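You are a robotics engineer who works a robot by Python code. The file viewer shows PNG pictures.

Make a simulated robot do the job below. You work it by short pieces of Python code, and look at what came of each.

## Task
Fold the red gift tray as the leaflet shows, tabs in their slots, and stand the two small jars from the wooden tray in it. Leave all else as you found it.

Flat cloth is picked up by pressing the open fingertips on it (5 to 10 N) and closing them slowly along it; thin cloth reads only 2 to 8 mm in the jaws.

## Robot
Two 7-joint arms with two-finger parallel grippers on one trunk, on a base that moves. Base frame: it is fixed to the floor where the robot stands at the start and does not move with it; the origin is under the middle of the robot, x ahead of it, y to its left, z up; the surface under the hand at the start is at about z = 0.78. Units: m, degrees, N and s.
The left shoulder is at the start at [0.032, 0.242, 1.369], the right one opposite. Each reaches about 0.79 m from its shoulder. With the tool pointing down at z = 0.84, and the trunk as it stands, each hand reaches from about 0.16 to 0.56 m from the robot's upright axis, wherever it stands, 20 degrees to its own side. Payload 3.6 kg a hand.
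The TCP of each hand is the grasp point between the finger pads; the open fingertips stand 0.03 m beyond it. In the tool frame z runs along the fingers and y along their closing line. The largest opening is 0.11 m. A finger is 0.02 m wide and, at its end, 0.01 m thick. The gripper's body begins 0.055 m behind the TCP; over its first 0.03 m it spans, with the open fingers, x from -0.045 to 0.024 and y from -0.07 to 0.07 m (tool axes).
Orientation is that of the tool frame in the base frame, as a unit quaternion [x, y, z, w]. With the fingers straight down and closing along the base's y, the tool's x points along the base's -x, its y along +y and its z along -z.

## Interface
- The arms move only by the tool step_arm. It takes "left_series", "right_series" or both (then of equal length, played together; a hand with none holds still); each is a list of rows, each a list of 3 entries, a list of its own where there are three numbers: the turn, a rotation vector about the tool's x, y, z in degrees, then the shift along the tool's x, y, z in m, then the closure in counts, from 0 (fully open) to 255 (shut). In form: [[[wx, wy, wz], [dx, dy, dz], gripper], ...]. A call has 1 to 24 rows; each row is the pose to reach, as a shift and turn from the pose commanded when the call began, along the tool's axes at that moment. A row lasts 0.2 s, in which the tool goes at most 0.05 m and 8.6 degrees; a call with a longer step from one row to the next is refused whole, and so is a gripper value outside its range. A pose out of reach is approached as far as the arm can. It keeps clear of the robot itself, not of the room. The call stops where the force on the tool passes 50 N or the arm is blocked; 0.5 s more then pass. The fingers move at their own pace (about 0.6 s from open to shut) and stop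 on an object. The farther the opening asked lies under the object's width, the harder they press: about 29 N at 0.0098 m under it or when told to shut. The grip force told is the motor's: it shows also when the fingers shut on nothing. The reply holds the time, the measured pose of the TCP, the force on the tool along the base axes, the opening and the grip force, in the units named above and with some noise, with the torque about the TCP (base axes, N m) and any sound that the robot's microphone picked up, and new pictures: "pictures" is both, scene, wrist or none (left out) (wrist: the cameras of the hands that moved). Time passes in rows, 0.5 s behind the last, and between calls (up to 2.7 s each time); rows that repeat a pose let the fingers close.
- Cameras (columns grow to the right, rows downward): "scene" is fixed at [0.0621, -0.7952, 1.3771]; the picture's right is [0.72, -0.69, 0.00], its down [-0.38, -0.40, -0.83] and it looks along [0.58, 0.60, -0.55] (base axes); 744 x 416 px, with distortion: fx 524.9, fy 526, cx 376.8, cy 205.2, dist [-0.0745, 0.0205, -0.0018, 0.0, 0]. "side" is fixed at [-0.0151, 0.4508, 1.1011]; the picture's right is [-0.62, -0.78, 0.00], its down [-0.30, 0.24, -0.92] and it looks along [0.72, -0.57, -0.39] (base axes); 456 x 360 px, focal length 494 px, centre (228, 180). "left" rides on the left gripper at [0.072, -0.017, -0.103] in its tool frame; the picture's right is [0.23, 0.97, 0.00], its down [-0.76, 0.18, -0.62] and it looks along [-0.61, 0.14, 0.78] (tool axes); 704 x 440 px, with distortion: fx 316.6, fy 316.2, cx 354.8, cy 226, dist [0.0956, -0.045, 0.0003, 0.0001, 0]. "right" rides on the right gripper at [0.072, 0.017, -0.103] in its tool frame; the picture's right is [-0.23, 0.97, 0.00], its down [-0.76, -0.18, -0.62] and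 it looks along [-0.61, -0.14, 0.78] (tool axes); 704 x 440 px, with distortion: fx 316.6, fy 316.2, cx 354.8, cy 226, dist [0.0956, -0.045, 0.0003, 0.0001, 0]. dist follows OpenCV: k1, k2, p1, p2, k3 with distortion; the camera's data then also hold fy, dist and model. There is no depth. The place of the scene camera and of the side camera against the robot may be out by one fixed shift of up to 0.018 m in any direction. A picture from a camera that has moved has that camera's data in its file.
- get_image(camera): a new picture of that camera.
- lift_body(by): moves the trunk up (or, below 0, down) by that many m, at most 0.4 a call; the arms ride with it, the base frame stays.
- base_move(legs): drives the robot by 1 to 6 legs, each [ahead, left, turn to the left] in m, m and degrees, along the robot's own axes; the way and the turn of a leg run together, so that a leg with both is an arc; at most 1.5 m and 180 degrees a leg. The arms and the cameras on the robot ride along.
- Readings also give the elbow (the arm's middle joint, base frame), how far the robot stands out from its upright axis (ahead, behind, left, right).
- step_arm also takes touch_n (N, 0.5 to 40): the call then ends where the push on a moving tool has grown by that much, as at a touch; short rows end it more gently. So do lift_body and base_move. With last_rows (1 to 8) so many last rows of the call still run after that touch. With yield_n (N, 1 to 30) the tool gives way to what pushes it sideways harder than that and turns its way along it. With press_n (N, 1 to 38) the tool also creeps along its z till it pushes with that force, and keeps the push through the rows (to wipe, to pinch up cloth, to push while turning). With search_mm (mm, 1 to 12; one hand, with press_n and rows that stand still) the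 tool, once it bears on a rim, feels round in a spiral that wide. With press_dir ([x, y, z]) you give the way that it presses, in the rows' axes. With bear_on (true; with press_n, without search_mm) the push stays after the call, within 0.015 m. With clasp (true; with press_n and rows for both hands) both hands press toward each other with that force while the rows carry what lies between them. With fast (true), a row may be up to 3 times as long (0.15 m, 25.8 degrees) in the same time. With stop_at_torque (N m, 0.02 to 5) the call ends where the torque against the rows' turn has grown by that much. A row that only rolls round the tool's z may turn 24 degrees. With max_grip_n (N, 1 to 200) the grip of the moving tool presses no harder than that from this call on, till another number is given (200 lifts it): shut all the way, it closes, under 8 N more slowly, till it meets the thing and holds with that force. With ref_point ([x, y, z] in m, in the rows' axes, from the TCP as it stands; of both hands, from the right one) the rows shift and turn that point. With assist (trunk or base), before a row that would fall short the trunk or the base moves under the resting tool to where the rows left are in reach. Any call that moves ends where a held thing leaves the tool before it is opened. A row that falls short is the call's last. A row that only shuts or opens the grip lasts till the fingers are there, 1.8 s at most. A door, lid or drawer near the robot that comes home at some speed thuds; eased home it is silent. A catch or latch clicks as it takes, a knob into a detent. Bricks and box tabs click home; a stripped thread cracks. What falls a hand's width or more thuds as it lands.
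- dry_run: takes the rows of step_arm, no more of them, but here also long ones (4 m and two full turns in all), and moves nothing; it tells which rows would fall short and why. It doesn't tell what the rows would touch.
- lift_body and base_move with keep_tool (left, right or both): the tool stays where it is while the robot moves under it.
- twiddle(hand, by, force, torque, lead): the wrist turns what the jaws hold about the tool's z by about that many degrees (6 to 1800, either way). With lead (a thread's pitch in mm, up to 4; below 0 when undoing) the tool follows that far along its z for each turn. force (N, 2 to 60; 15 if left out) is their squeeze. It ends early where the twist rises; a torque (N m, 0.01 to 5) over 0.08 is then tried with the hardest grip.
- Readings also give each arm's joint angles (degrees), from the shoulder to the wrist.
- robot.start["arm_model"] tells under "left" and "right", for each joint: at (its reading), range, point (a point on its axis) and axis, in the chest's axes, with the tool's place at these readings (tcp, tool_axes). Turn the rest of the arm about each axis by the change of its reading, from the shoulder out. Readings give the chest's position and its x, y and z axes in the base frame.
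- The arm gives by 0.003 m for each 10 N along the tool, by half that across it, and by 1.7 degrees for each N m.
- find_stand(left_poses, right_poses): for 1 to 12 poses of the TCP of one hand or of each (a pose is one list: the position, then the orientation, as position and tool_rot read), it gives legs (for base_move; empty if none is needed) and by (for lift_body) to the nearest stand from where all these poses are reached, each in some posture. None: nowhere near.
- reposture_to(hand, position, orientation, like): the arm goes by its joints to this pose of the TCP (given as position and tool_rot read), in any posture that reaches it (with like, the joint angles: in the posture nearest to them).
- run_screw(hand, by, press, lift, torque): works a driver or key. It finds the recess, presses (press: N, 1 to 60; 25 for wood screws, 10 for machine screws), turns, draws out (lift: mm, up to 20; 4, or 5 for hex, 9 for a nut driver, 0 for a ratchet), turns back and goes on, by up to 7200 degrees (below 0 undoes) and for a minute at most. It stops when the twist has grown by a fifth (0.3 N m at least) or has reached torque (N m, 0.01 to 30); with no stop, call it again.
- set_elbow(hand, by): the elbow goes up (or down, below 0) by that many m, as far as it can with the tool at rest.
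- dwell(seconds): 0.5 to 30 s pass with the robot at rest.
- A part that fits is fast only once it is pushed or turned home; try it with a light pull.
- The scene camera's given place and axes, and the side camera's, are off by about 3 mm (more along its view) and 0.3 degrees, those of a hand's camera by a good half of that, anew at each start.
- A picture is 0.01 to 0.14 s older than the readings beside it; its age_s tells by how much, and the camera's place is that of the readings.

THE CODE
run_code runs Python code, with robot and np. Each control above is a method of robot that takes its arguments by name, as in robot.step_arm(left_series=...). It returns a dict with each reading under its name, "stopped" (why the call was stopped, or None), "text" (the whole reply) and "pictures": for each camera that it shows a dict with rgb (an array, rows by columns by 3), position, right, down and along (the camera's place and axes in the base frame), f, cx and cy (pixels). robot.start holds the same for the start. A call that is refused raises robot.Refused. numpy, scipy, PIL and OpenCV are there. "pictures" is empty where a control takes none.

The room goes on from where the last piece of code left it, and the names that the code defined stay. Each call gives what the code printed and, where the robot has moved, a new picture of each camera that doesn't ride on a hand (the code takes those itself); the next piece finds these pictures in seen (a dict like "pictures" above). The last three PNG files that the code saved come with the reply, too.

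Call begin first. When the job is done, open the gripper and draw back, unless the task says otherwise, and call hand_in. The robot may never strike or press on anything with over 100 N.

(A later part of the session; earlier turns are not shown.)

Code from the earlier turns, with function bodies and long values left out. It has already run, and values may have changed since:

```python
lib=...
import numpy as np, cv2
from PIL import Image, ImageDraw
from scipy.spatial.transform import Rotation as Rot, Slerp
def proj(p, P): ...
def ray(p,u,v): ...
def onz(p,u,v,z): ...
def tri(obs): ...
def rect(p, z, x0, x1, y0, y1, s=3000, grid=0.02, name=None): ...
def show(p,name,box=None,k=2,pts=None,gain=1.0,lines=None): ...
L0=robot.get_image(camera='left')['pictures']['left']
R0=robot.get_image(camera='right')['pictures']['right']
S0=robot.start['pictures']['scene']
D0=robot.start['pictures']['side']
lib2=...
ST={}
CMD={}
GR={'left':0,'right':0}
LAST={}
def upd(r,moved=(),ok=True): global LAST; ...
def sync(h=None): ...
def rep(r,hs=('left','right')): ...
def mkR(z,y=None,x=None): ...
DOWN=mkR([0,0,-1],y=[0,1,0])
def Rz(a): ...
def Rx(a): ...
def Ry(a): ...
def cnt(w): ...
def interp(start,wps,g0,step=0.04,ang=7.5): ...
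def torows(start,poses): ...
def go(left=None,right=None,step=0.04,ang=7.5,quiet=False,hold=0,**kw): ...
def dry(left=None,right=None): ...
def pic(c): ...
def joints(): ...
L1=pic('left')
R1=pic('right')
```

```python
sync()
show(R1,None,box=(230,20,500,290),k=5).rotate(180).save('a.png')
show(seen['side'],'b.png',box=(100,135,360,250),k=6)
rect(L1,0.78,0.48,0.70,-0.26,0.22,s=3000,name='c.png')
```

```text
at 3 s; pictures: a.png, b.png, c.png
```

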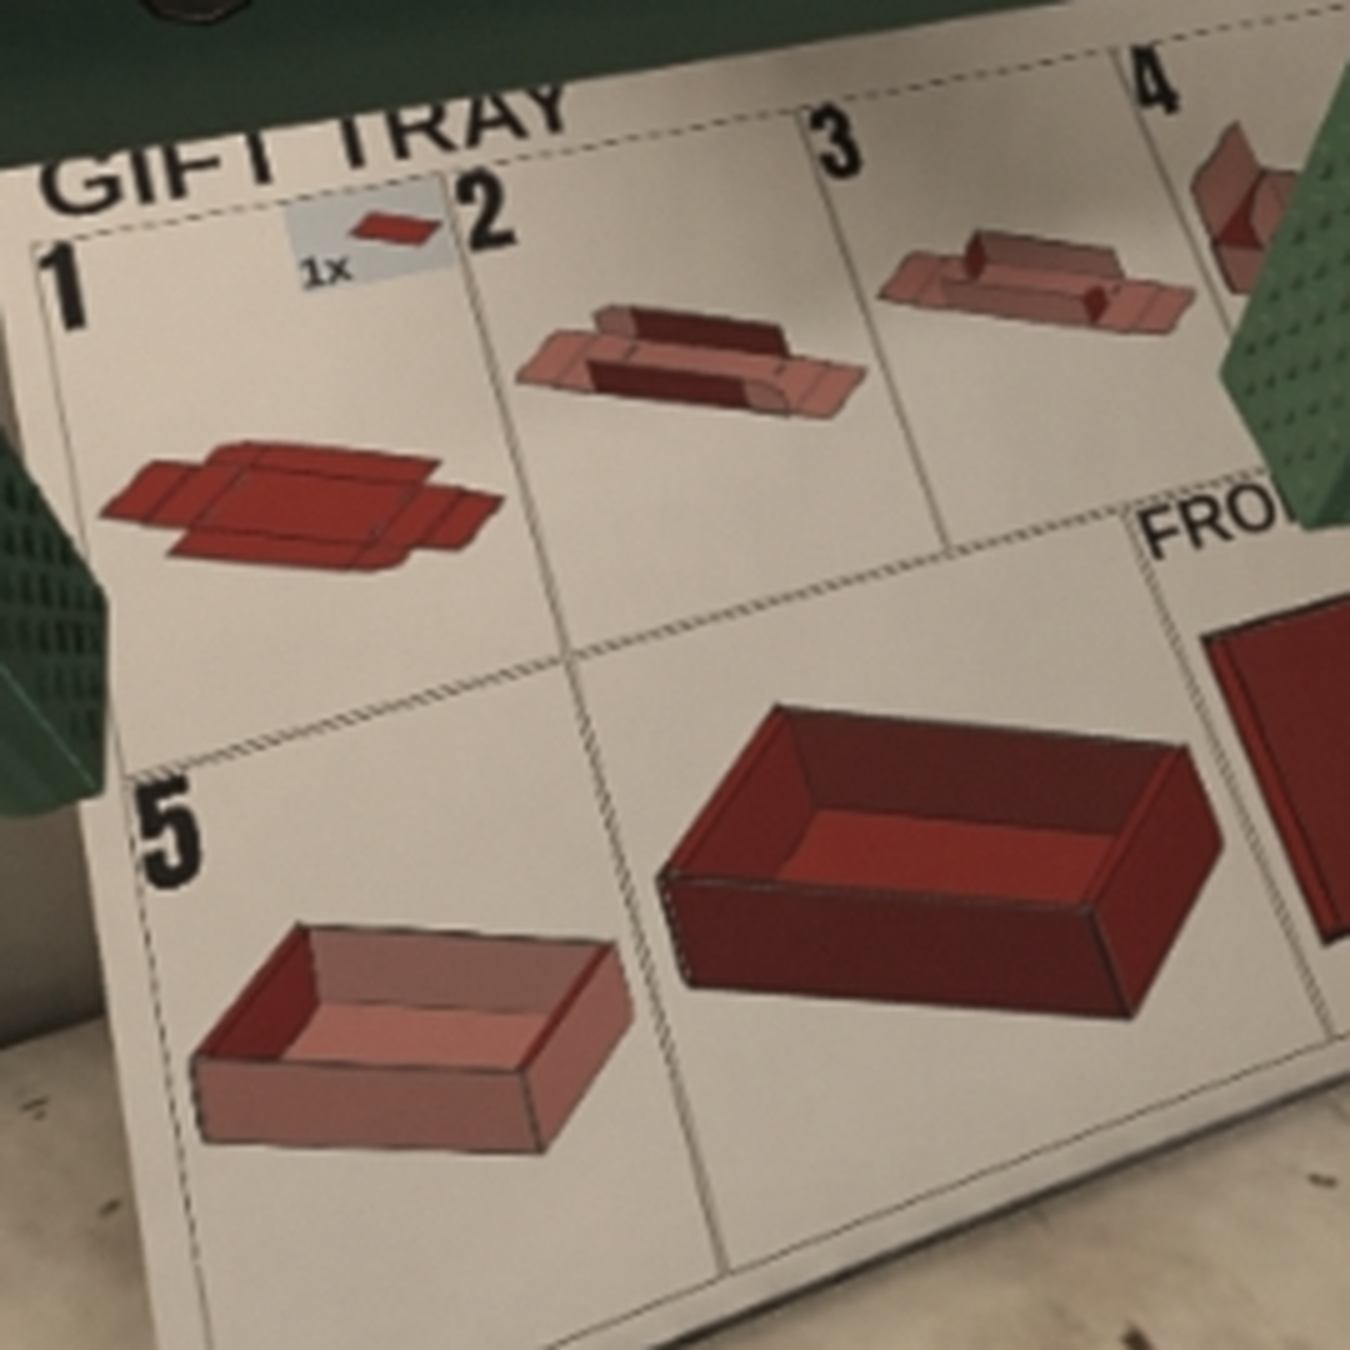

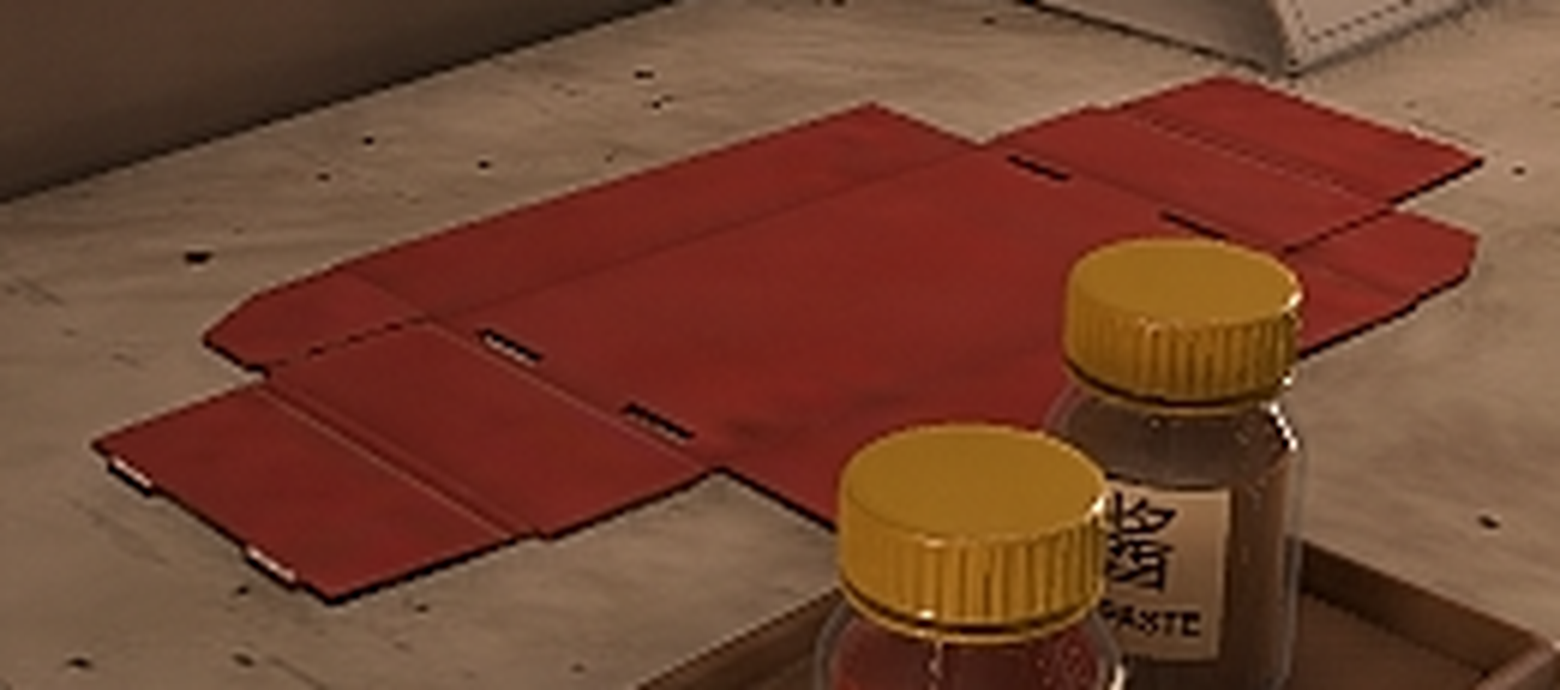

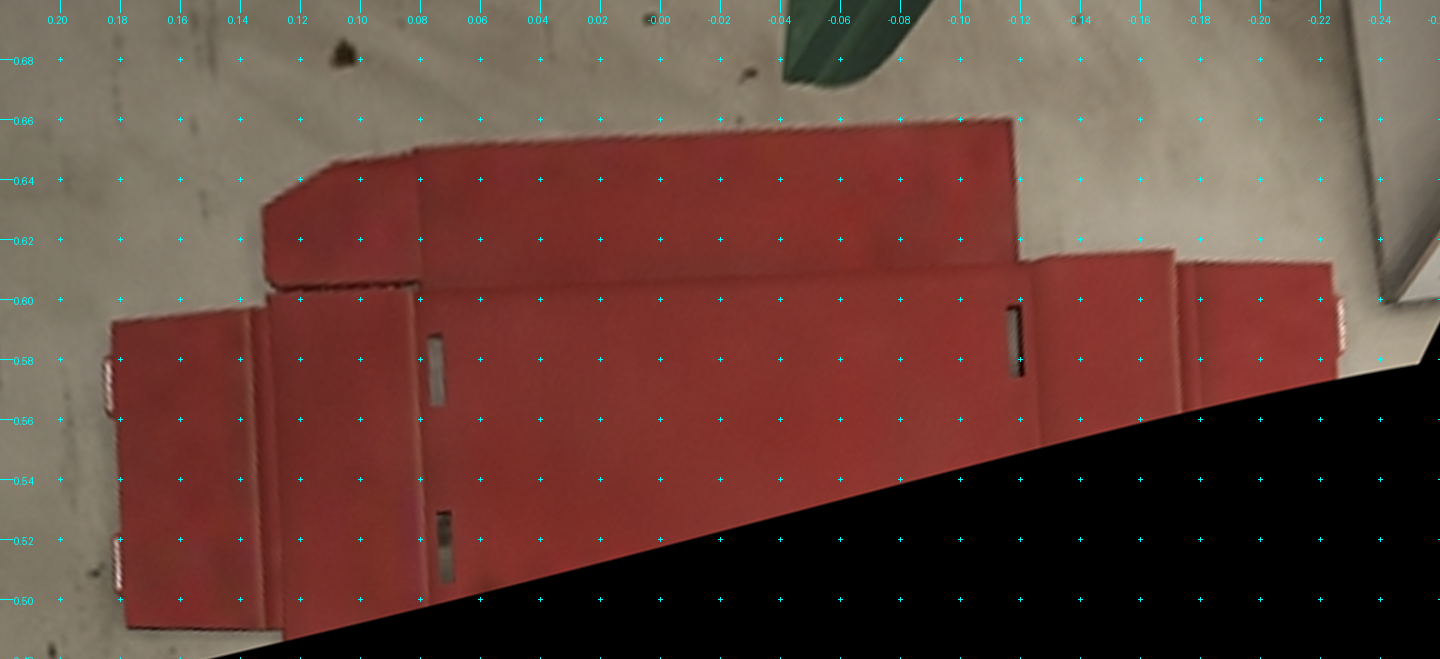

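```python
def f(x): return np.round(x,4).tolist()
# table height from shared marks: dark spot near (0.683,0.106)
print('spot L1',f(onz(L1,337,155,0.78)))
print('right wall',f(onz(R1,0,64,0.78)),f(onz(R1,125,120,0.78)))
print('right wall R0',f(onz(R0,0,187,0.78)),f(onz(R0,112,273,0.78)))
print('leaflet base',f(onz(R1,125,114,0.78)),f(onz(R0,386,185,0.78)))
print('back wall',f(onz(R1,480,87,0.78)),f(onz(R1,703,18,0.78)),f(onz(L1,433,200,0.78)),f(onz(L1,230,177,0.78)))
print('table front',f(onz(S0,92,219,0.78)),f(onz(S0,345,412,0.78)))
print('fridge edge',f(onz(S0,580,414,0.78)),f(onz(S0,600,345,0.78)),f(ray(S0,610,414)),f(ray(S0,743,60)))
# slot corner triangulation L1 / R0
for nm,P in (('L1',L1),('R0',R0),('L0',L0)):
    print(nm,np.round(proj(P,[[0.577,0.075,0.78],[0.53,-0.122,0.78],[0.517,0.072,0.78]]),1).tolist())
show(L1,'a.png',box=(300,0,360,110),k=8); show(R0,'b.png',box=(660,70,704,130),k=12)
rect(S0,0.78,0.1,0.95,-0.8,0.5,s=1100,grid=0.05,name='c.png')
```

```text
spot L1 [0.682, 0.1061, 0.78]
right wall [0.5527, -0.6991, 0.78] [0.6769, -0.6798, 0.78]
right wall R0 [0.5041, -0.7045, 0.78] [0.6664, -0.6773, 0.78]
leaflet base [0.6658, -0.6688, 0.78] [0.6055, -0.2451, 0.78]
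back wall [0.8031, -0.1861, 0.78] [0.7678, 0.0837, 0.78] [0.7332, 0.275, 0.78] [0.7731, -0.0493, 0.78]
table front [0.24, 0.2192, 0.78] [0.3211, -0.4675, 0.78]
fridge edge [0.5376, -0.6856, 0.78] [0.6673, -0.6481, 0.78] [0.6411, 0.1034, -0.7604] [0.9548, 0.1657, -0.2467]
L1 [[326.1, 79.7], [120.8, -24.4], [331.8, 20.5]]
R0 [[694.3, 98.0], [491.9, 99.7], [713.5, 34.7]]
L0 [[256.5, 259.3], [26.4, 187.1], [255.9, 215.9]]
at 3 s; pictures: a.png, b.png, c.png
```

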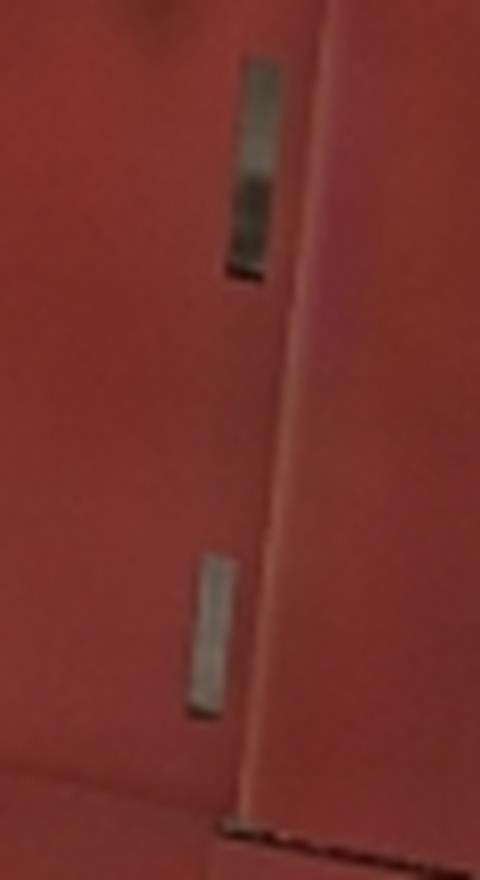

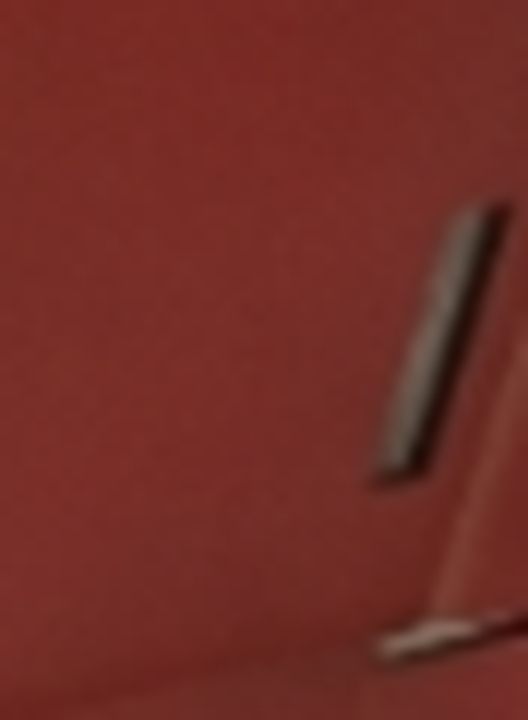

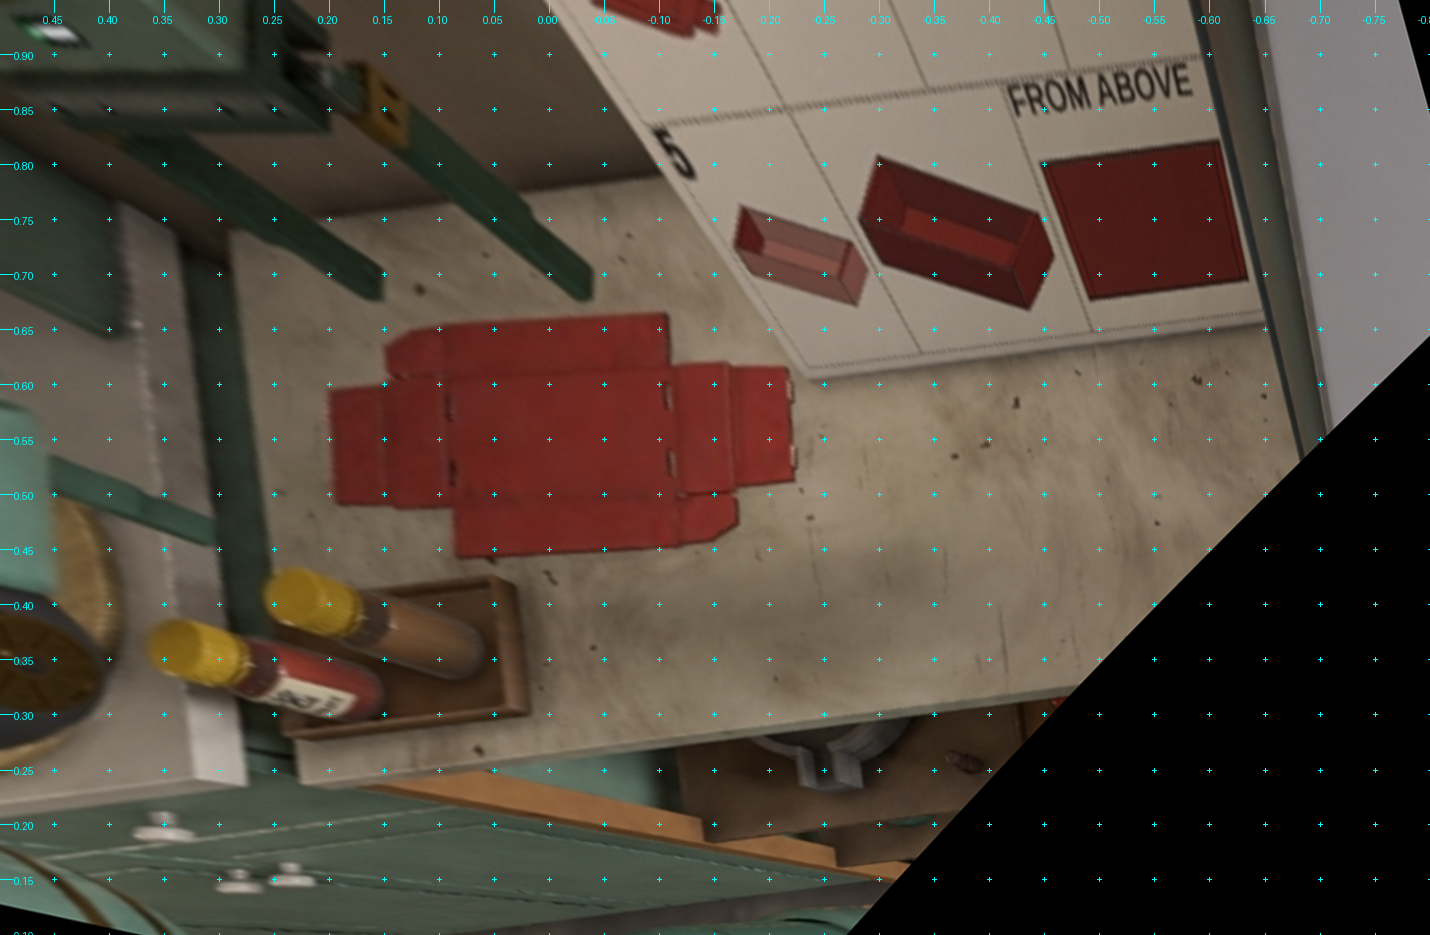

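```python
lib3=r'''
from scipy.optimize import least_squares
AM=robot.start['arm_model']
def chest():
    return np.array(LAST['chest position'],float), np.array(LAST['chest axes'],float).T
def fk(h,q,ch=None):
    m=AM[h]; R=np.eye(3); t=np.zeros(3); pts=[]
    for i in range(7):
        ax=np.array(m['axis'][i]); ax=ax/np.linalg.norm(ax); p=np.array(m['point'][i])
        pts.append(R@p+t)
        Ri=Rot.from_rotvec(ax*np.radians(q[i]-m['at'][i])).as_matrix()
        t=t+R@(p-Ri@p); R=R@Ri
    c,C=ch or chest()
    return C@(R@np.array(m['tcp'])+t)+c, Rot.from_matrix(C@R@np.array(m['tool_axes']).T), np.array(pts)@C.T+c
def ik(h,p,R,q0=None,ch=None,w=0.0005):
    rg=np.array(AM[h]['range']); q0=np.clip(np.array(LAST[h+'_joint angles'] if q0 is None else q0,float),rg[:,0]+1,rg[:,1]-1)
    ch=ch or chest()
    def res(q):
        pp,RR,_=fk(h,q,ch); return np.r_[(pp-p)*10,(RR*R.inv()).as_rotvec()*2,(q-q0)*w*0.1]
    s=least_squares(res,q0,bounds=(rg[:,0],rg[:,1]))
    pp,RR,pts=fk(h,s.x,ch)
    return np.round(s.x,0),round(float(np.linalg.norm(pp-p)),4),round(float(np.degrees((RR*R.inv()).magnitude())),1),np.round(pts[3],3)
'''
open('lib3.py','w').write(lib3); exec(lib3)
for h in ('left','right'):
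    p,R,_=fk(h,LAST[h+'_joint angles']); print(p-ST[h][0],np.degrees((R*ST[h][1].inv()).magnitude()))
go(right=[([0.44,-0.22,1.05],DOWN)],left=[([0.44,0.16,1.08],DOWN)])
r=robot.base_move(legs=[[0.012,-0.17,0]]); upd(r); sync(); rep(r); joints()
```

```text
[ 0.00043433 -0.00087119  0.0007324 ] 0.13958385291056952
[-2.50896310e-04 -8.87859713e-05  2.06261911e-03] 0.16585111309099243
t=5.0 stop=None
 left: p=[0.4387, 0.1578, 1.0796] F=[0.7, -0.4, 0.6] T=[0.0, 0.02, -0.04] w=0.1098 g=0.1 err=[-1.3, -2.2, -0.4] 0.5deg
 right: p=[0.4411, -0.2203, 1.0471] F=[0.6, 0.1, 0.5] T=[0.06, 0.02, -0.01] w=0.1102 g=0.0 err=[1.1, -0.3, -2.9] 0.3deg
  | left joints allow a turn about the tool's z of: [290.0, -70.0]
  | right joints allow a turn about the tool's z of: [30.0, -330.0]
t=7.2 stop=None
 left: p=[0.4515, -0.0102, 1.0801] F=[-0.2, 0.4, -0.2] T=[-0.06, -0.03, 0.04] w=0.1098 g=0.1 err=[0.0, 0.0, 0.0] 0.0deg
 right: p=[0.4527, -0.3882, 1.0478] F=[-0.2, 0.3, -0.1] T=[-0.04, -0.01, 0.01] w=0.1102 g=0.2 err=[0.0, 0.0, 0.0] 0.0deg
L [49.8, 27.9, -51.1, 101.3, 110.0, -141.5, 109.8] [0.2688, 0.1996, 1.1892] 
R [31.4, 20.0, -23.6, 100.7, 136.9, 165.0, 134.1] [0.213, -0.5048, 1.1251] 
base [0.0178, -0.166, -0.1] chest [0.0262, -0.1674, 1.3694] [0.499, 0.284, 0.444, 0.407]
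at 7 s; pictures: scene, side
```

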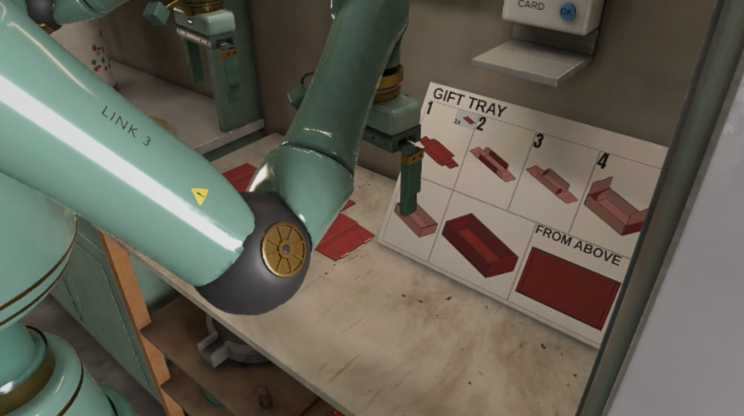

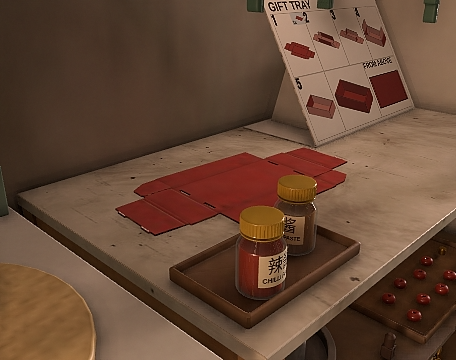

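```python
r=robot.lift_body(by=-0.10); upd(r); sync(); rep(r); joints(); print(r['chest axes'])
YA={'right':Rz(90)*DOWN,'left':Rz(-90)*DOWN}
for h,p,R in [('left',[0.555,-0.02,0.81],DOWN),('left',[0.47,-0.18,0.81],DOWN),('right',[0.42,-0.23,0.81],YA['right']),('right',[0.53,-0.23,0.81],YA['right']),('left',[0.53,-0.13,0.81],YA['left']),('left',[0.47,-0.11,0.81],Rx(-25)*YA['left']),('right',[0.47,-0.35,0.81],DOWN),('left',[0.47,0,0.81],DOWN),('right',[0.47,-0.25,0.81],Rx(25)*YA['right'])]:
    print(h,p,ik(h,np.array(p),R))
```

```text
t=8.9 stop=None
 left: p=[0.4497, -0.0104, 0.9801] F=[-0.5, 0.4, -0.9] T=[-0.01, -0.05, 0.01] w=0.1098 g=0.1 err=[0.0, 0.0, 0.0] 0.0deg
 right: p=[0.4533, -0.3881, 0.9485] F=[-0.9, -1.1, -0.5] T=[0.02, -0.02, -0.05] w=0.1102 g=0.0 err=[0.0, 0.0, 0.0] 0.0deg
L [77.3, 38.2, -85.5, 106.0, 108.6, -106.6, 102.0] [0.3172, 0.244, 1.1881] 
R [33.1, 23.7, -26.3, 105.4, 142.5, 163.6, 140.1] [0.2219, -0.5228, 1.0226] 
base [0.0178, -0.1659, -0.1] chest [0.0428, -0.1677, 1.2681] [0.498, 0.284, 0.475, 0.427]
[[0.9965, -0.0016, -0.0839], [0.0016, 1.0, -0.0001], [0.0839, 0.0, 0.9965]]
left [0.555, -0.02, 0.81] (array([ 65.,  15., -87.,  50.,  93., -81.,  62.]), 0.0, 0.0, array([0.332, 0.125, 1.115]))
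left [0.47, -0.18, 0.81] (array([ 63.,   1., -92.,  60.,  88., -86.,  89.]), 0.0, 0.0, array([0.327, 0.051, 1.1  ]))
right [0.42, -0.23, 0.81] (array([ 29.,   7., -46.,  85., 160., 120.,  94.]), 0.0, 0.0, array([ 0.207, -0.426,  0.99 ]))
right [0.53, -0.23, 0.81] (array([ 44.,  -6., -33.,  50., 163., 105.,  86.]), 0.0, 0.0, array([ 0.276, -0.361,  1.043]))
left [0.53, -0.13, 0.81] (array([ 65.,   1., -90.,  46.,  91., -82., -18.]), 0.0, 0.0, array([0.334, 0.051, 1.111]))
left [0.47, -0.11, 0.81] (array([ 53.,  24., -79.,  76.,  90., -65., -27.]), 0.0, 0.0, array([0.288, 0.176, 1.075]))
right [0.47, -0.35, 0.81] (array([ 24.,   4., -17.,  82., 147., 123., 153.]), 0.0, 0.0, array([ 0.191, -0.425,  0.982]))
left [0.47, 0, 0.81] (array([ 61.,  30., -89.,  82.,  86., -84.,  80.]), 0.0, 0.0, array([0.298, 0.206, 1.108]))
right [0.47, -0.25, 0.81] (array([ 22.,  -6.,  -7.,  78., 164., 113.,  63.]), 0.0, 0.0, array([ 0.184, -0.372,  0.98 ]))
at 9 s; pictures: scene, side
```

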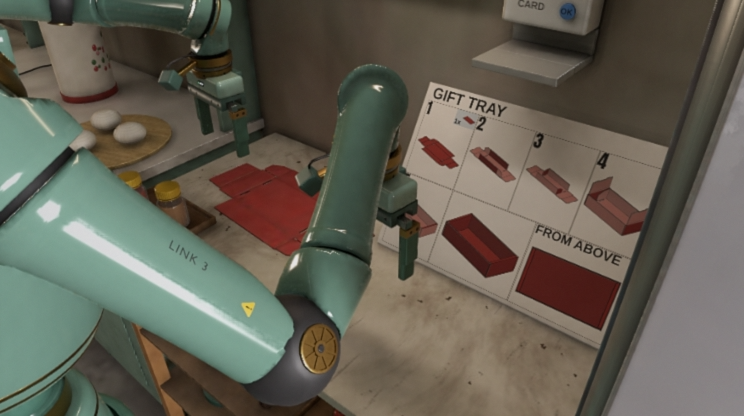

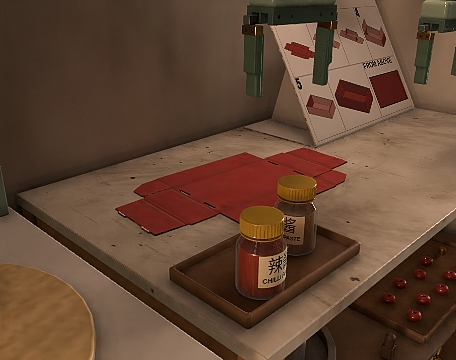

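```python
rng=np.random.default_rng(0)
def iks(h,p,R,n=30):
    rg=np.array(AM[h]['range']); out=[]
    for i in range(n):
        q0=np.r_[[55,25,rng.uniform(-90,-30),85],rng.uniform(-150,150,3)]
        s=ik(h,np.array(p),R,q0)
        if s[1]<0.001 and s[2]<0.5: out.append(s)
    return out
for s in sorted(iks('right',[0.47,-0.3,0.85],DOWN,16),key=lambda s:s[0][5]): print(s)
print()
for s in sorted(iks('right',[0.45,-0.23,0.81],YA['right'],16),key=lambda s:s[0][5]): print(s)
```

```text
(array([  24.,  -23.,    6.,   86.,   22., -129.,   42.]), 0.0, 0.0, array([ 0.183, -0.291,  1.003]))
(array([  24.,  -23.,    6.,   86.,   22., -129.,   42.]), 0.0, 0.0, array([ 0.183, -0.291,  1.003]))
(array([ 60.,  27., -81.,  86.,  89., -96.,  88.]), 0.0, 0.0, array([ 0.302, -0.527,  1.103]))
(array([  84.,   24., -118.,   86.,   99.,  -68.,   86.]), 0.0, 0.0, array([ 0.35 , -0.511,  1.198]))
(array([  92.,   19., -130.,   86.,  105.,  -57.,   83.]), 0.0, 0.0, array([ 0.363, -0.489,  1.231]))
(array([  95.,   15., -137.,   86.,  109.,  -50.,   81.]), 0.0, 0.0, array([ 0.368, -0.473,  1.249]))
(array([  92.,   18., -131.,   86., -104.,   56., -127.]), 0.0, 0.0, array([ 0.363, -0.487,  1.233]))
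(array([  83.,   24., -116.,   86., -119.,   69., -132.]), 0.0, 0.0, array([ 0.349, -0.513,  1.195]))
(array([  63.,   28.,  -86.,   86., -145.,   93., -147.]), 0.0, 0.0, array([ 0.309, -0.529,  1.116]))

(array([ 54.,  16., -81.,  78.,  81., -95.,   1.]), 0.0, 0.0, array([ 0.299, -0.467,  1.07 ]))
(array([ 64.,  16., -95.,  78.,  87., -85.,   2.]), 0.0, 0.0, array([ 0.324, -0.468,  1.105]))
(array([  80.,   11., -121.,   78.,   98.,  -64.,    1.]), 0.0, 0.0, array([ 0.358, -0.444,  1.172]))
(array([  93.,   -2., -147.,   78.,  116.,  -40.,   -7.]), 0.0, 0.0, array([ 0.372, -0.383,  1.233]))
(array([  93.,   -2., -147.,   78.,  -85.,   40.,  152.]), 0.0, 0.0, array([ 0.372, -0.383,  1.233]))
(array([  68.,   15., -102.,   78., -136.,   79.,  137.]), 0.0, 0.0, array([ 0.334, -0.465,  1.122]))
(array([  66.,   16.,  -98.,   78., -139.,   82.,  135.]), 0.0, 0.0, array([ 0.329, -0.467,  1.113]))
(array([  58.,   16.,  -87.,   78., -150.,   91.,  128.]), 0.0, 0.0, array([ 0.309, -0.469,  1.084]))
(array([  50.,   15.,  -73.,   78., -164.,  100.,  118.]), 0.0, 0.0, array([ 0.285, -0.462,  1.053]))
(array([ 33.,   5., -45.,  78., 164., 117.,  93.]), 0.0, 0.0, array([ 0.228, -0.416,  1.001]))
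(array([ 33.,   5., -45.,  78., 164., 117.,  93.]), 0.0, 0.0, array([ 0.228, -0.416,  1.001]))
(array([ 31.,   3., -41.,  78., 159., 118.,  89.]), 0.0, 0.0, array([ 0.221, -0.406,  0.997]))
(array([ 31.,   3., -41.,  78., 159., 119.,  89.]), 0.0, 0.0, array([ 0.22 , -0.406,  0.996]))
(array([ 24.,  -8., -24.,  78., 138., 122.,  73.]), 0.0, 0.0, array([ 0.188, -0.353,  0.986]))
at 9 s; pictures: none, as the robot has not moved
```

```python
go(right=[([0.40,-0.36,0.97],DOWN)]); joints()
tp=np.array([0.38,-0.34,0.98])
s=ik('right',tp,DOWN,[70,45,-85,105,100,-100,100]); print(s)
qa=np.array(LAST['right_joint angles']); qb=s[0]
for t in np.linspace(0,1,9):
    p,R,pts=fk('right',qa+(qb-qa)*t); print(np.round(p+R.apply([0,0,0.03]),3),np.round(pts[3],3))
```

```text
t=9.8 stop=None
 right: p=[0.3988, -0.3614, 0.9677] F=[0.1, 0.5, -0.2] T=[0.01, -0.05, 0.01] w=0.1102 g=0.0 err=[-1.2, -1.4, -2.3] 0.5deg
  | right joints allow a turn about the tool's z of: [10.0, -340.0]
L [77.3, 38.2, -85.5, 106.0, 108.7, -106.6, 101.9] [0.3146, 0.2443, 1.1915] 
R [34.5, 30.9, -36.4, 118.8, 152.3, 165.0, 156.6] [0.2179, -0.5551, 1.0365] 
base [0.0178, -0.1659, -0.1] chest [0.0435, -0.1675, 1.2681] [0.493, 0.284, 0.475, 0.461]
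(array([  76.,   46.,  -88.,  123.,  106., -106.,  110.]), 0.0, 0.0, array([ 0.288, -0.614,  1.191]))
[ 0.4   -0.362  0.938] [ 0.22  -0.555  1.038]
[ 0.522 -0.396  0.992] [ 0.236 -0.562  1.055]
[ 0.601 -0.368  1.105] [ 0.25  -0.569  1.073]
[ 0.601 -0.283  1.212] [ 0.262 -0.576  1.092]
[ 0.532 -0.18   1.254] [ 0.272 -0.583  1.111]
[ 0.433 -0.113  1.208] [ 0.279 -0.591  1.131]
[ 0.358 -0.12   1.101] [ 0.284 -0.598  1.151]
[ 0.339 -0.207  0.995] [ 0.287 -0.606  1.171]
[ 0.38  -0.34   0.949] [ 0.287 -0.614  1.191]
at 10 s; pictures: scene, side
```

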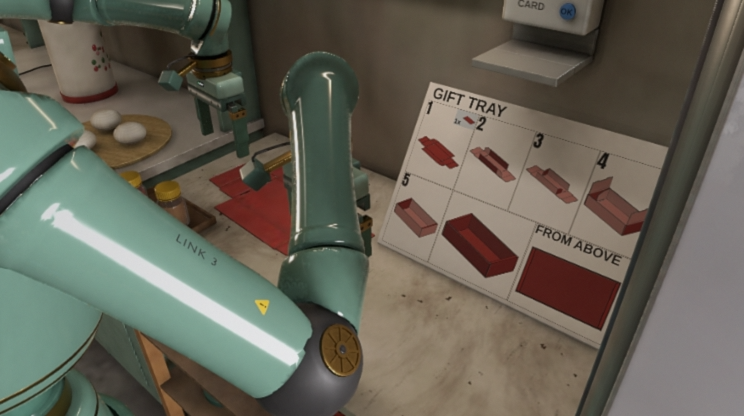

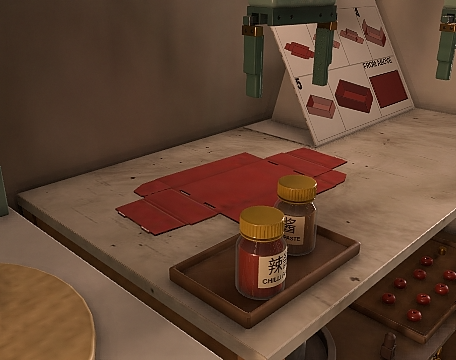

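```python
go(left=[([0.48,0.12,0.99],DOWN)],right=[([0.40,-0.30,0.97],DOWN)]); joints()
tp=np.array([0.42,-0.27,0.96])
s=ik('right',tp,DOWN,[65,30,-75,105,100,-110,100]); print(s)
try:
    r=robot.reposture_to(hand='right',position=tp.tolist(),orientation=DOWN.as_quat().tolist(),like=s[0].tolist()); upd(r); sync('right'); rep(r); joints()
except robot.Refused as e: print('refused',e)
```

```text
t=11.1 stop=None
 left: p=[0.4795, 0.1188, 0.9899] F=[-0.7, 0.1, -0.1] T=[0.02, 0.03, -0.01] w=0.1098 g=0.0 err=[-0.5, -1.2, -0.1] 0.1deg
 right: p=[0.3988, -0.301, 0.9704] F=[0.0, 0.2, -0.3] T=[-0.02, -0.01, -0.01] w=0.1102 g=0.1 err=[-1.2, -1.0, 0.4] 0.3deg
  | left joints allow a turn about the tool's z of: [260.0, -90.0]
  | right joints allow a turn about the tool's z of: [0.0, -340.0]
L [75.7, 53.8, -80.2, 100.8, 110.8, -104.5, 79.2] [0.2611, 0.3072, 1.2036] 
R [40.5, 24.2, -45.6, 115.8, 152.1, 165.0, 165.0] [0.2485, -0.5196, 1.0413] 
base [0.0178, -0.1659, -0.1] chest [0.0435, -0.1674, 1.2682] [0.52, 0.284, 0.547, 0.423]
(array([  68.,   30.,  -80.,  108.,  105., -114.,  113.]), 0.0, 0.0, array([ 0.319, -0.541,  1.145]))
t=16.9 stop=None
 left: p=[0.48, 0.1186, 0.9894] F=[-0.6, 0.0, -0.1] T=[0.02, 0.02, -0.02] w=0.1098 g=0.0 err=[0.0, -1.4, -0.6] 0.1deg
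 right: p=[0.4206, -0.2705, 0.9599] F=[-0.5, 0.9, -0.2] T=[-0.02, 0.0, 0.01] w=0.1102 g=0.1 err=[0.0, 0.0, 0.0] 0.0deg
L [75.5, 53.6, -80.2, 100.5, 110.4, -104.4, 79.1] [0.2611, 0.3072, 1.2036] 
R [68.7, 30.2, -80.6, 107.5, 104.6, -113.0, 111.7] [0.3185, -0.5415, 1.1482] 
base [0.0178, -0.1659, -0.1] chest [0.0419, -0.1679, 1.2689] [0.52, 0.284, 0.546, 0.437]
at 17 s; pictures: scene, side
```

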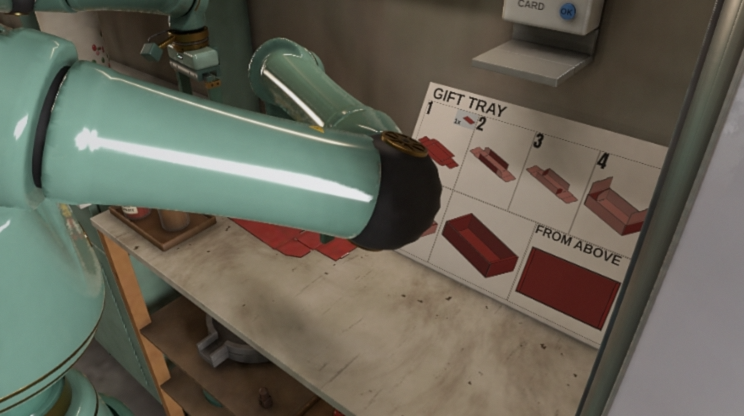

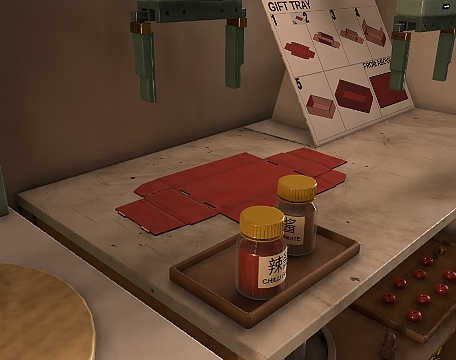

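```python
go(left=[([0.45,-0.0,0.98],Rz(-10)*DOWN)],right=[([0.42,-0.28,0.83],DOWN)])
r=go(right=[([0.42,-0.28,0.80],DOWN)],step=0.002,touch_n=3)
r=robot.dwell(seconds=1); upd(r); rep(r,['right'])
R2=pic('right'); L2=pic('left')
show(L2,'a.png'); show(R2,'b.png')
rect(L2,0.782,0.42,0.70,-0.26,0.22,s=3000,name='c.png')
```

```text
t=18.1 stop=None
 left: p=[0.4527, -0.0018, 0.9814] F=[0.3, -0.3, -0.1] T=[0.02, 0.03, -0.04] w=0.1098 g=0.1 err=[2.7, -1.8, 1.4] 0.4deg
 right: p=[0.4158, -0.2798, 0.8285] F=[-0.2, -0.4, -0.2] T=[0.0, 0.0, 0.01] w=0.1102 g=0.0 err=[-4.2, 0.2, -1.5] 0.4deg
  | left joints allow a turn about the tool's z of: [280.0, -90.0]
  | right joints allow a turn about the tool's z of: [80.0, -270.0]
t=20.9 stop=stopped in row 12 (right hand): the force on the tool changed by as much as was asked; the commanded pose now lies on the row's line, as far along as the tool got
 right: p=[0.4196, -0.281, 0.8109] F=[-1.1, -0.5, 1.0] T=[0.08, 0.01, 0.09] w=0.1101 g=0.0 err=[-0.4, -1.0, 10.9] 0.4deg
  | right joints allow a turn about the tool's z of: [80.0, -260.0]
  | stopped in row 12 (right hand): the force on the tool changed by as much as was asked; the commanded pose now lies on the row's line, as far along as the tool got
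t=21.9 stop=None
 right: p=[0.4197, -0.2809, 0.8109] F=[-1.4, -1.3, 0.2] T=[0.06, 0.0, 0.02] w=0.1101 g=0.1 err=[0.1, 0.1, 0.0] 0.1deg
at 22 s; pictures: scene, side, a.png, b.png, c.png
```

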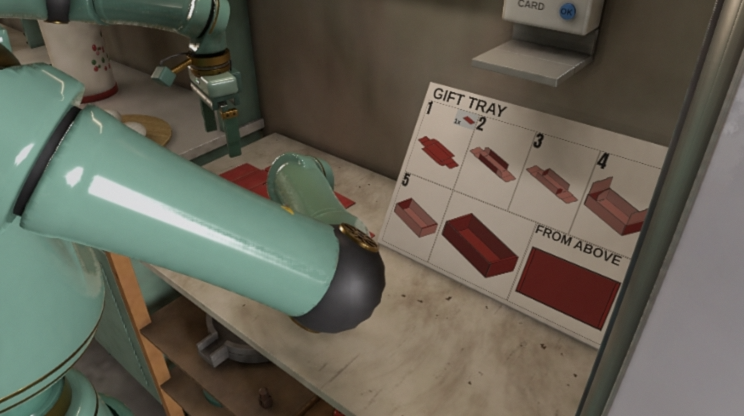

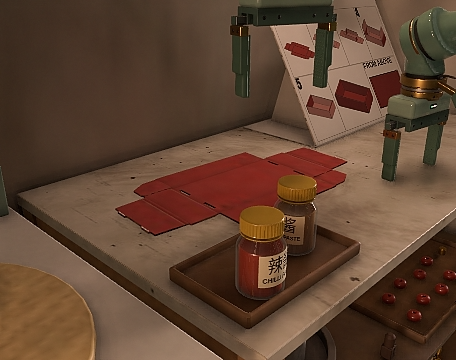

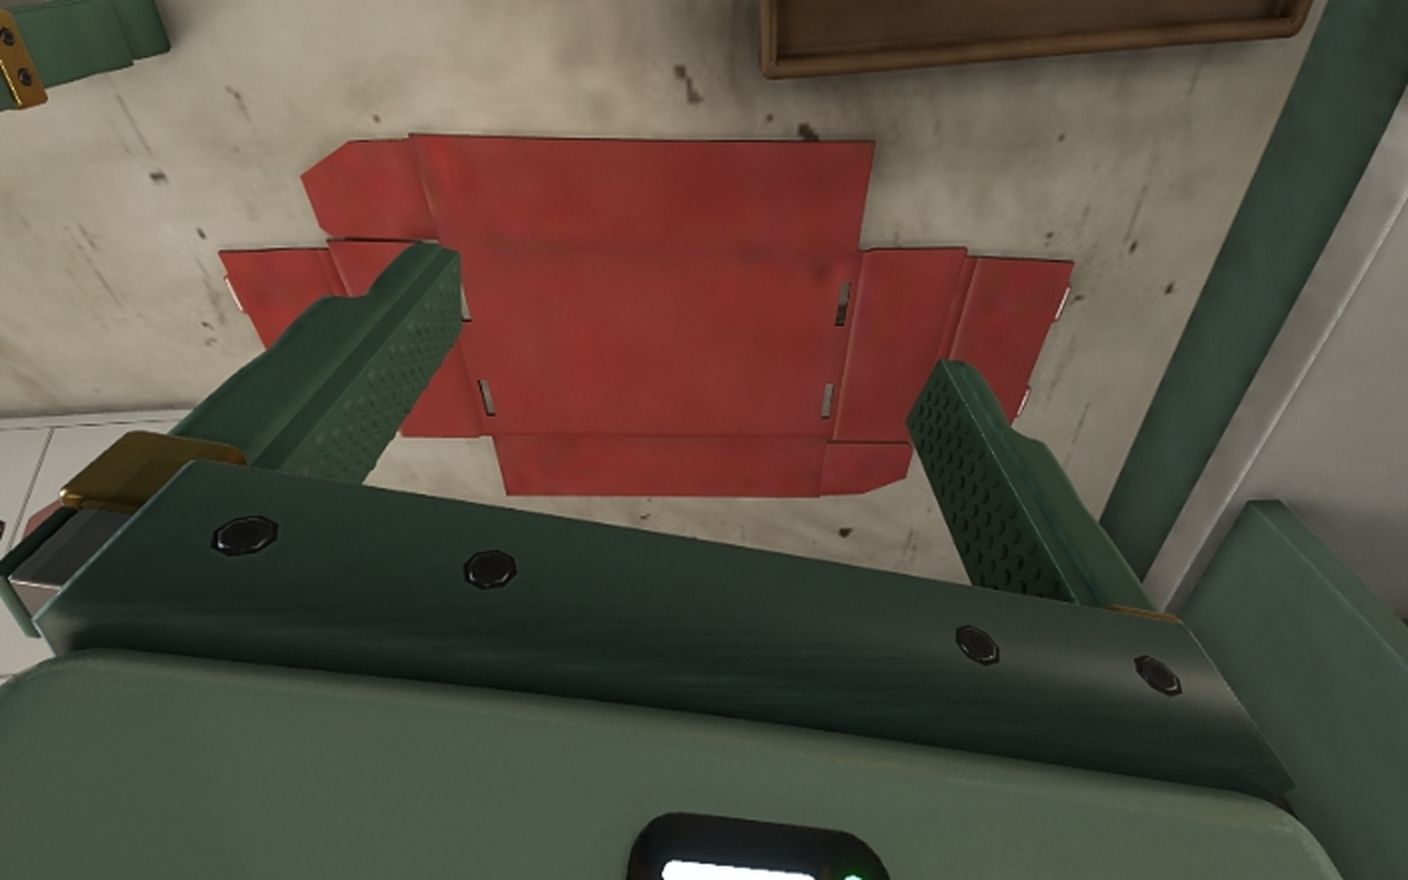

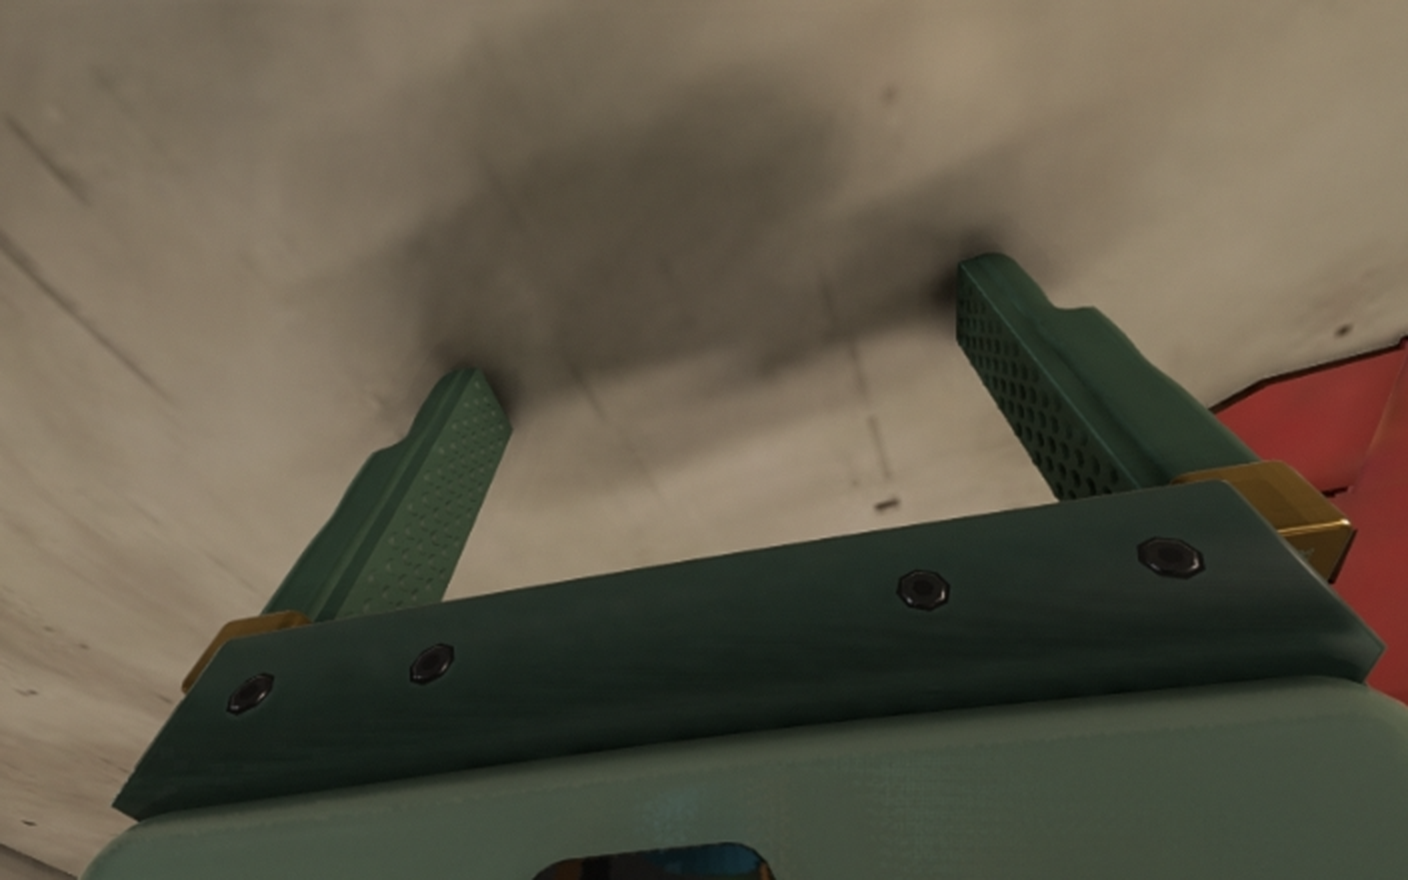

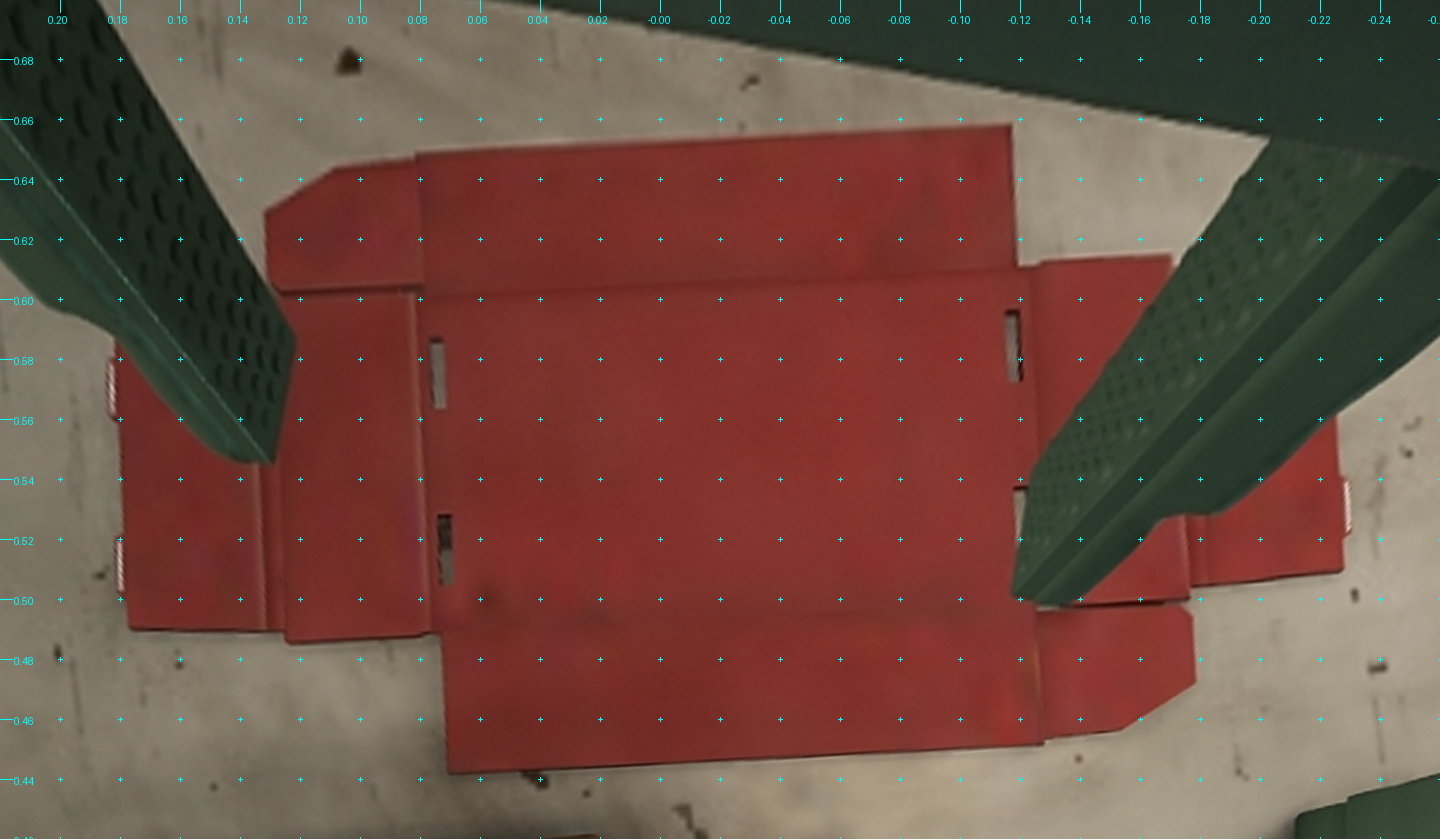

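```python
go(right=[([0.42,-0.28,0.90],DOWN),([0.43,-0.42,0.93],DOWN)],left=[([0.55,-0.023,0.90],Rz(2.8)*DOWN),([0.55,-0.023,0.83],Rz(2.8)*DOWN)])
r=go(left=[([0.55,-0.023,0.80],None)],step=0.002,touch_n=3)
r=go(left=[(None,None)],hold=5,press_n=6)
r=robot.dwell(seconds=0.6); upd(r); rep(r,['left']); joints()
```

```text
t=23.8 stop=None
 left: p=[0.5491, -0.0214, 0.8324] F=[-0.6, 0.7, 0.4] T=[-0.02, -0.02, 0.01] w=0.1098 g=0.0 err=[-0.9, 1.6, 2.4] 0.3deg
 right: p=[0.4256, -0.4161, 0.9308] F=[-0.4, -0.3, -0.3] T=[0.0, 0.02, 0.0] w=0.1102 g=0.0 err=[-4.4, 3.9, 0.8] 0.3deg
  | left joints allow a turn about the tool's z of: [240.0, -100.0]
  | right joints allow a turn about the tool's z of: [80.0, -260.0]
t=26.4 stop=stopped in row 11 (left hand): the force on the tool changed by as much as was asked; the commanded pose now lies on the row's line, as far along as the tool got
 left: p=[0.5506, -0.0218, 0.8131] F=[-1.0, -0.5, 2.7] T=[-0.06, -0.01, -0.05] w=0.1098 g=0.1 err=[0.6, 1.2, 13.1] 0.2deg
  | left joints allow a turn about the tool's z of: [230.0, -100.0]
  | stopped in row 11 (left hand): the force on the tool changed by as much as was asked; the commanded pose now lies on the row's line, as far along as the tool got
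t=27.7 stop=None
 left: p=[0.5508, -0.0218, 0.813] F=[-2.7, 0.5, 7.0] T=[-0.09, 0.04, 0.04] w=0.1097 g=0.0 err=[0.2, 0.0, -0.1] 0.0deg
  | left joints allow a turn about the tool's z of: [230.0, -100.0]
t=28.3 stop=None
 left: p=[0.5508, -0.0218, 0.813] F=[-1.3, 1.3, 6.8] T=[-0.08, 0.05, -0.01] w=0.1097 g=0.0 err=[0.0, 0.0, 0.0] 0.0deg
L [63.0, 14.8, -82.0, 51.8, 90.1, -84.4, 66.3] [0.325, 0.1247, 1.1084] 
R [60.1, 52.2, -73.9, 110.2, 98.6, -103.6, 88.1] [0.2433, -0.6383, 1.1532] 
base [0.0178, -0.1659, -0.1] chest [0.042, -0.1674, 1.2691] [0.597, 0.284, 0.364, 0.542]
at 28 s; pictures: scene, side
```

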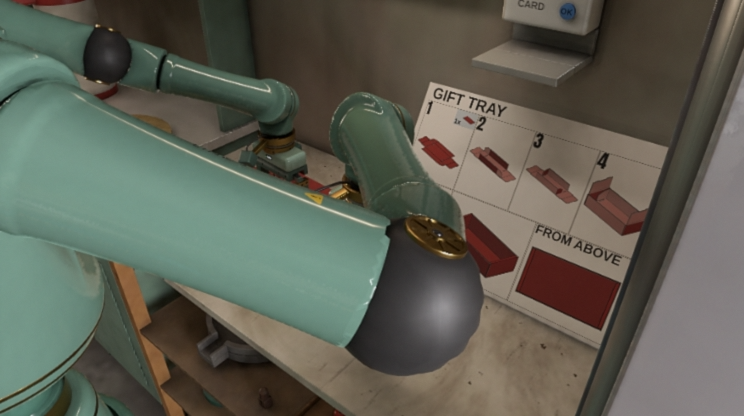

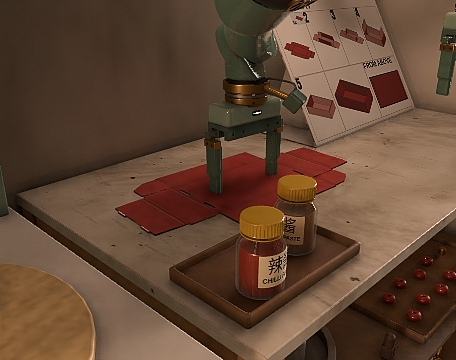

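```python
z=CMD['left'][0][2]
r=go(left=[([0.538,-0.027,z],None),([0.533,-0.07,z],None)],step=0.006,press_n=5)
L3=pic('left'); rect(L3,0.782,0.40,0.70,-0.3,0.2,s=2500,name='c.png')
```

```text
t=31.0 stop=None
 left: p=[0.5357, -0.0717, 0.812] F=[-0.2, 0.7, 5.6] T=[-0.1, -0.02, 0.01] w=0.1096 g=0.0 err=[2.7, -1.7, -1.0] 0.2deg
  | left joints allow a turn about the tool's z of: [240.0, -100.0]
at 31 s; pictures: scene, side, c.png
```

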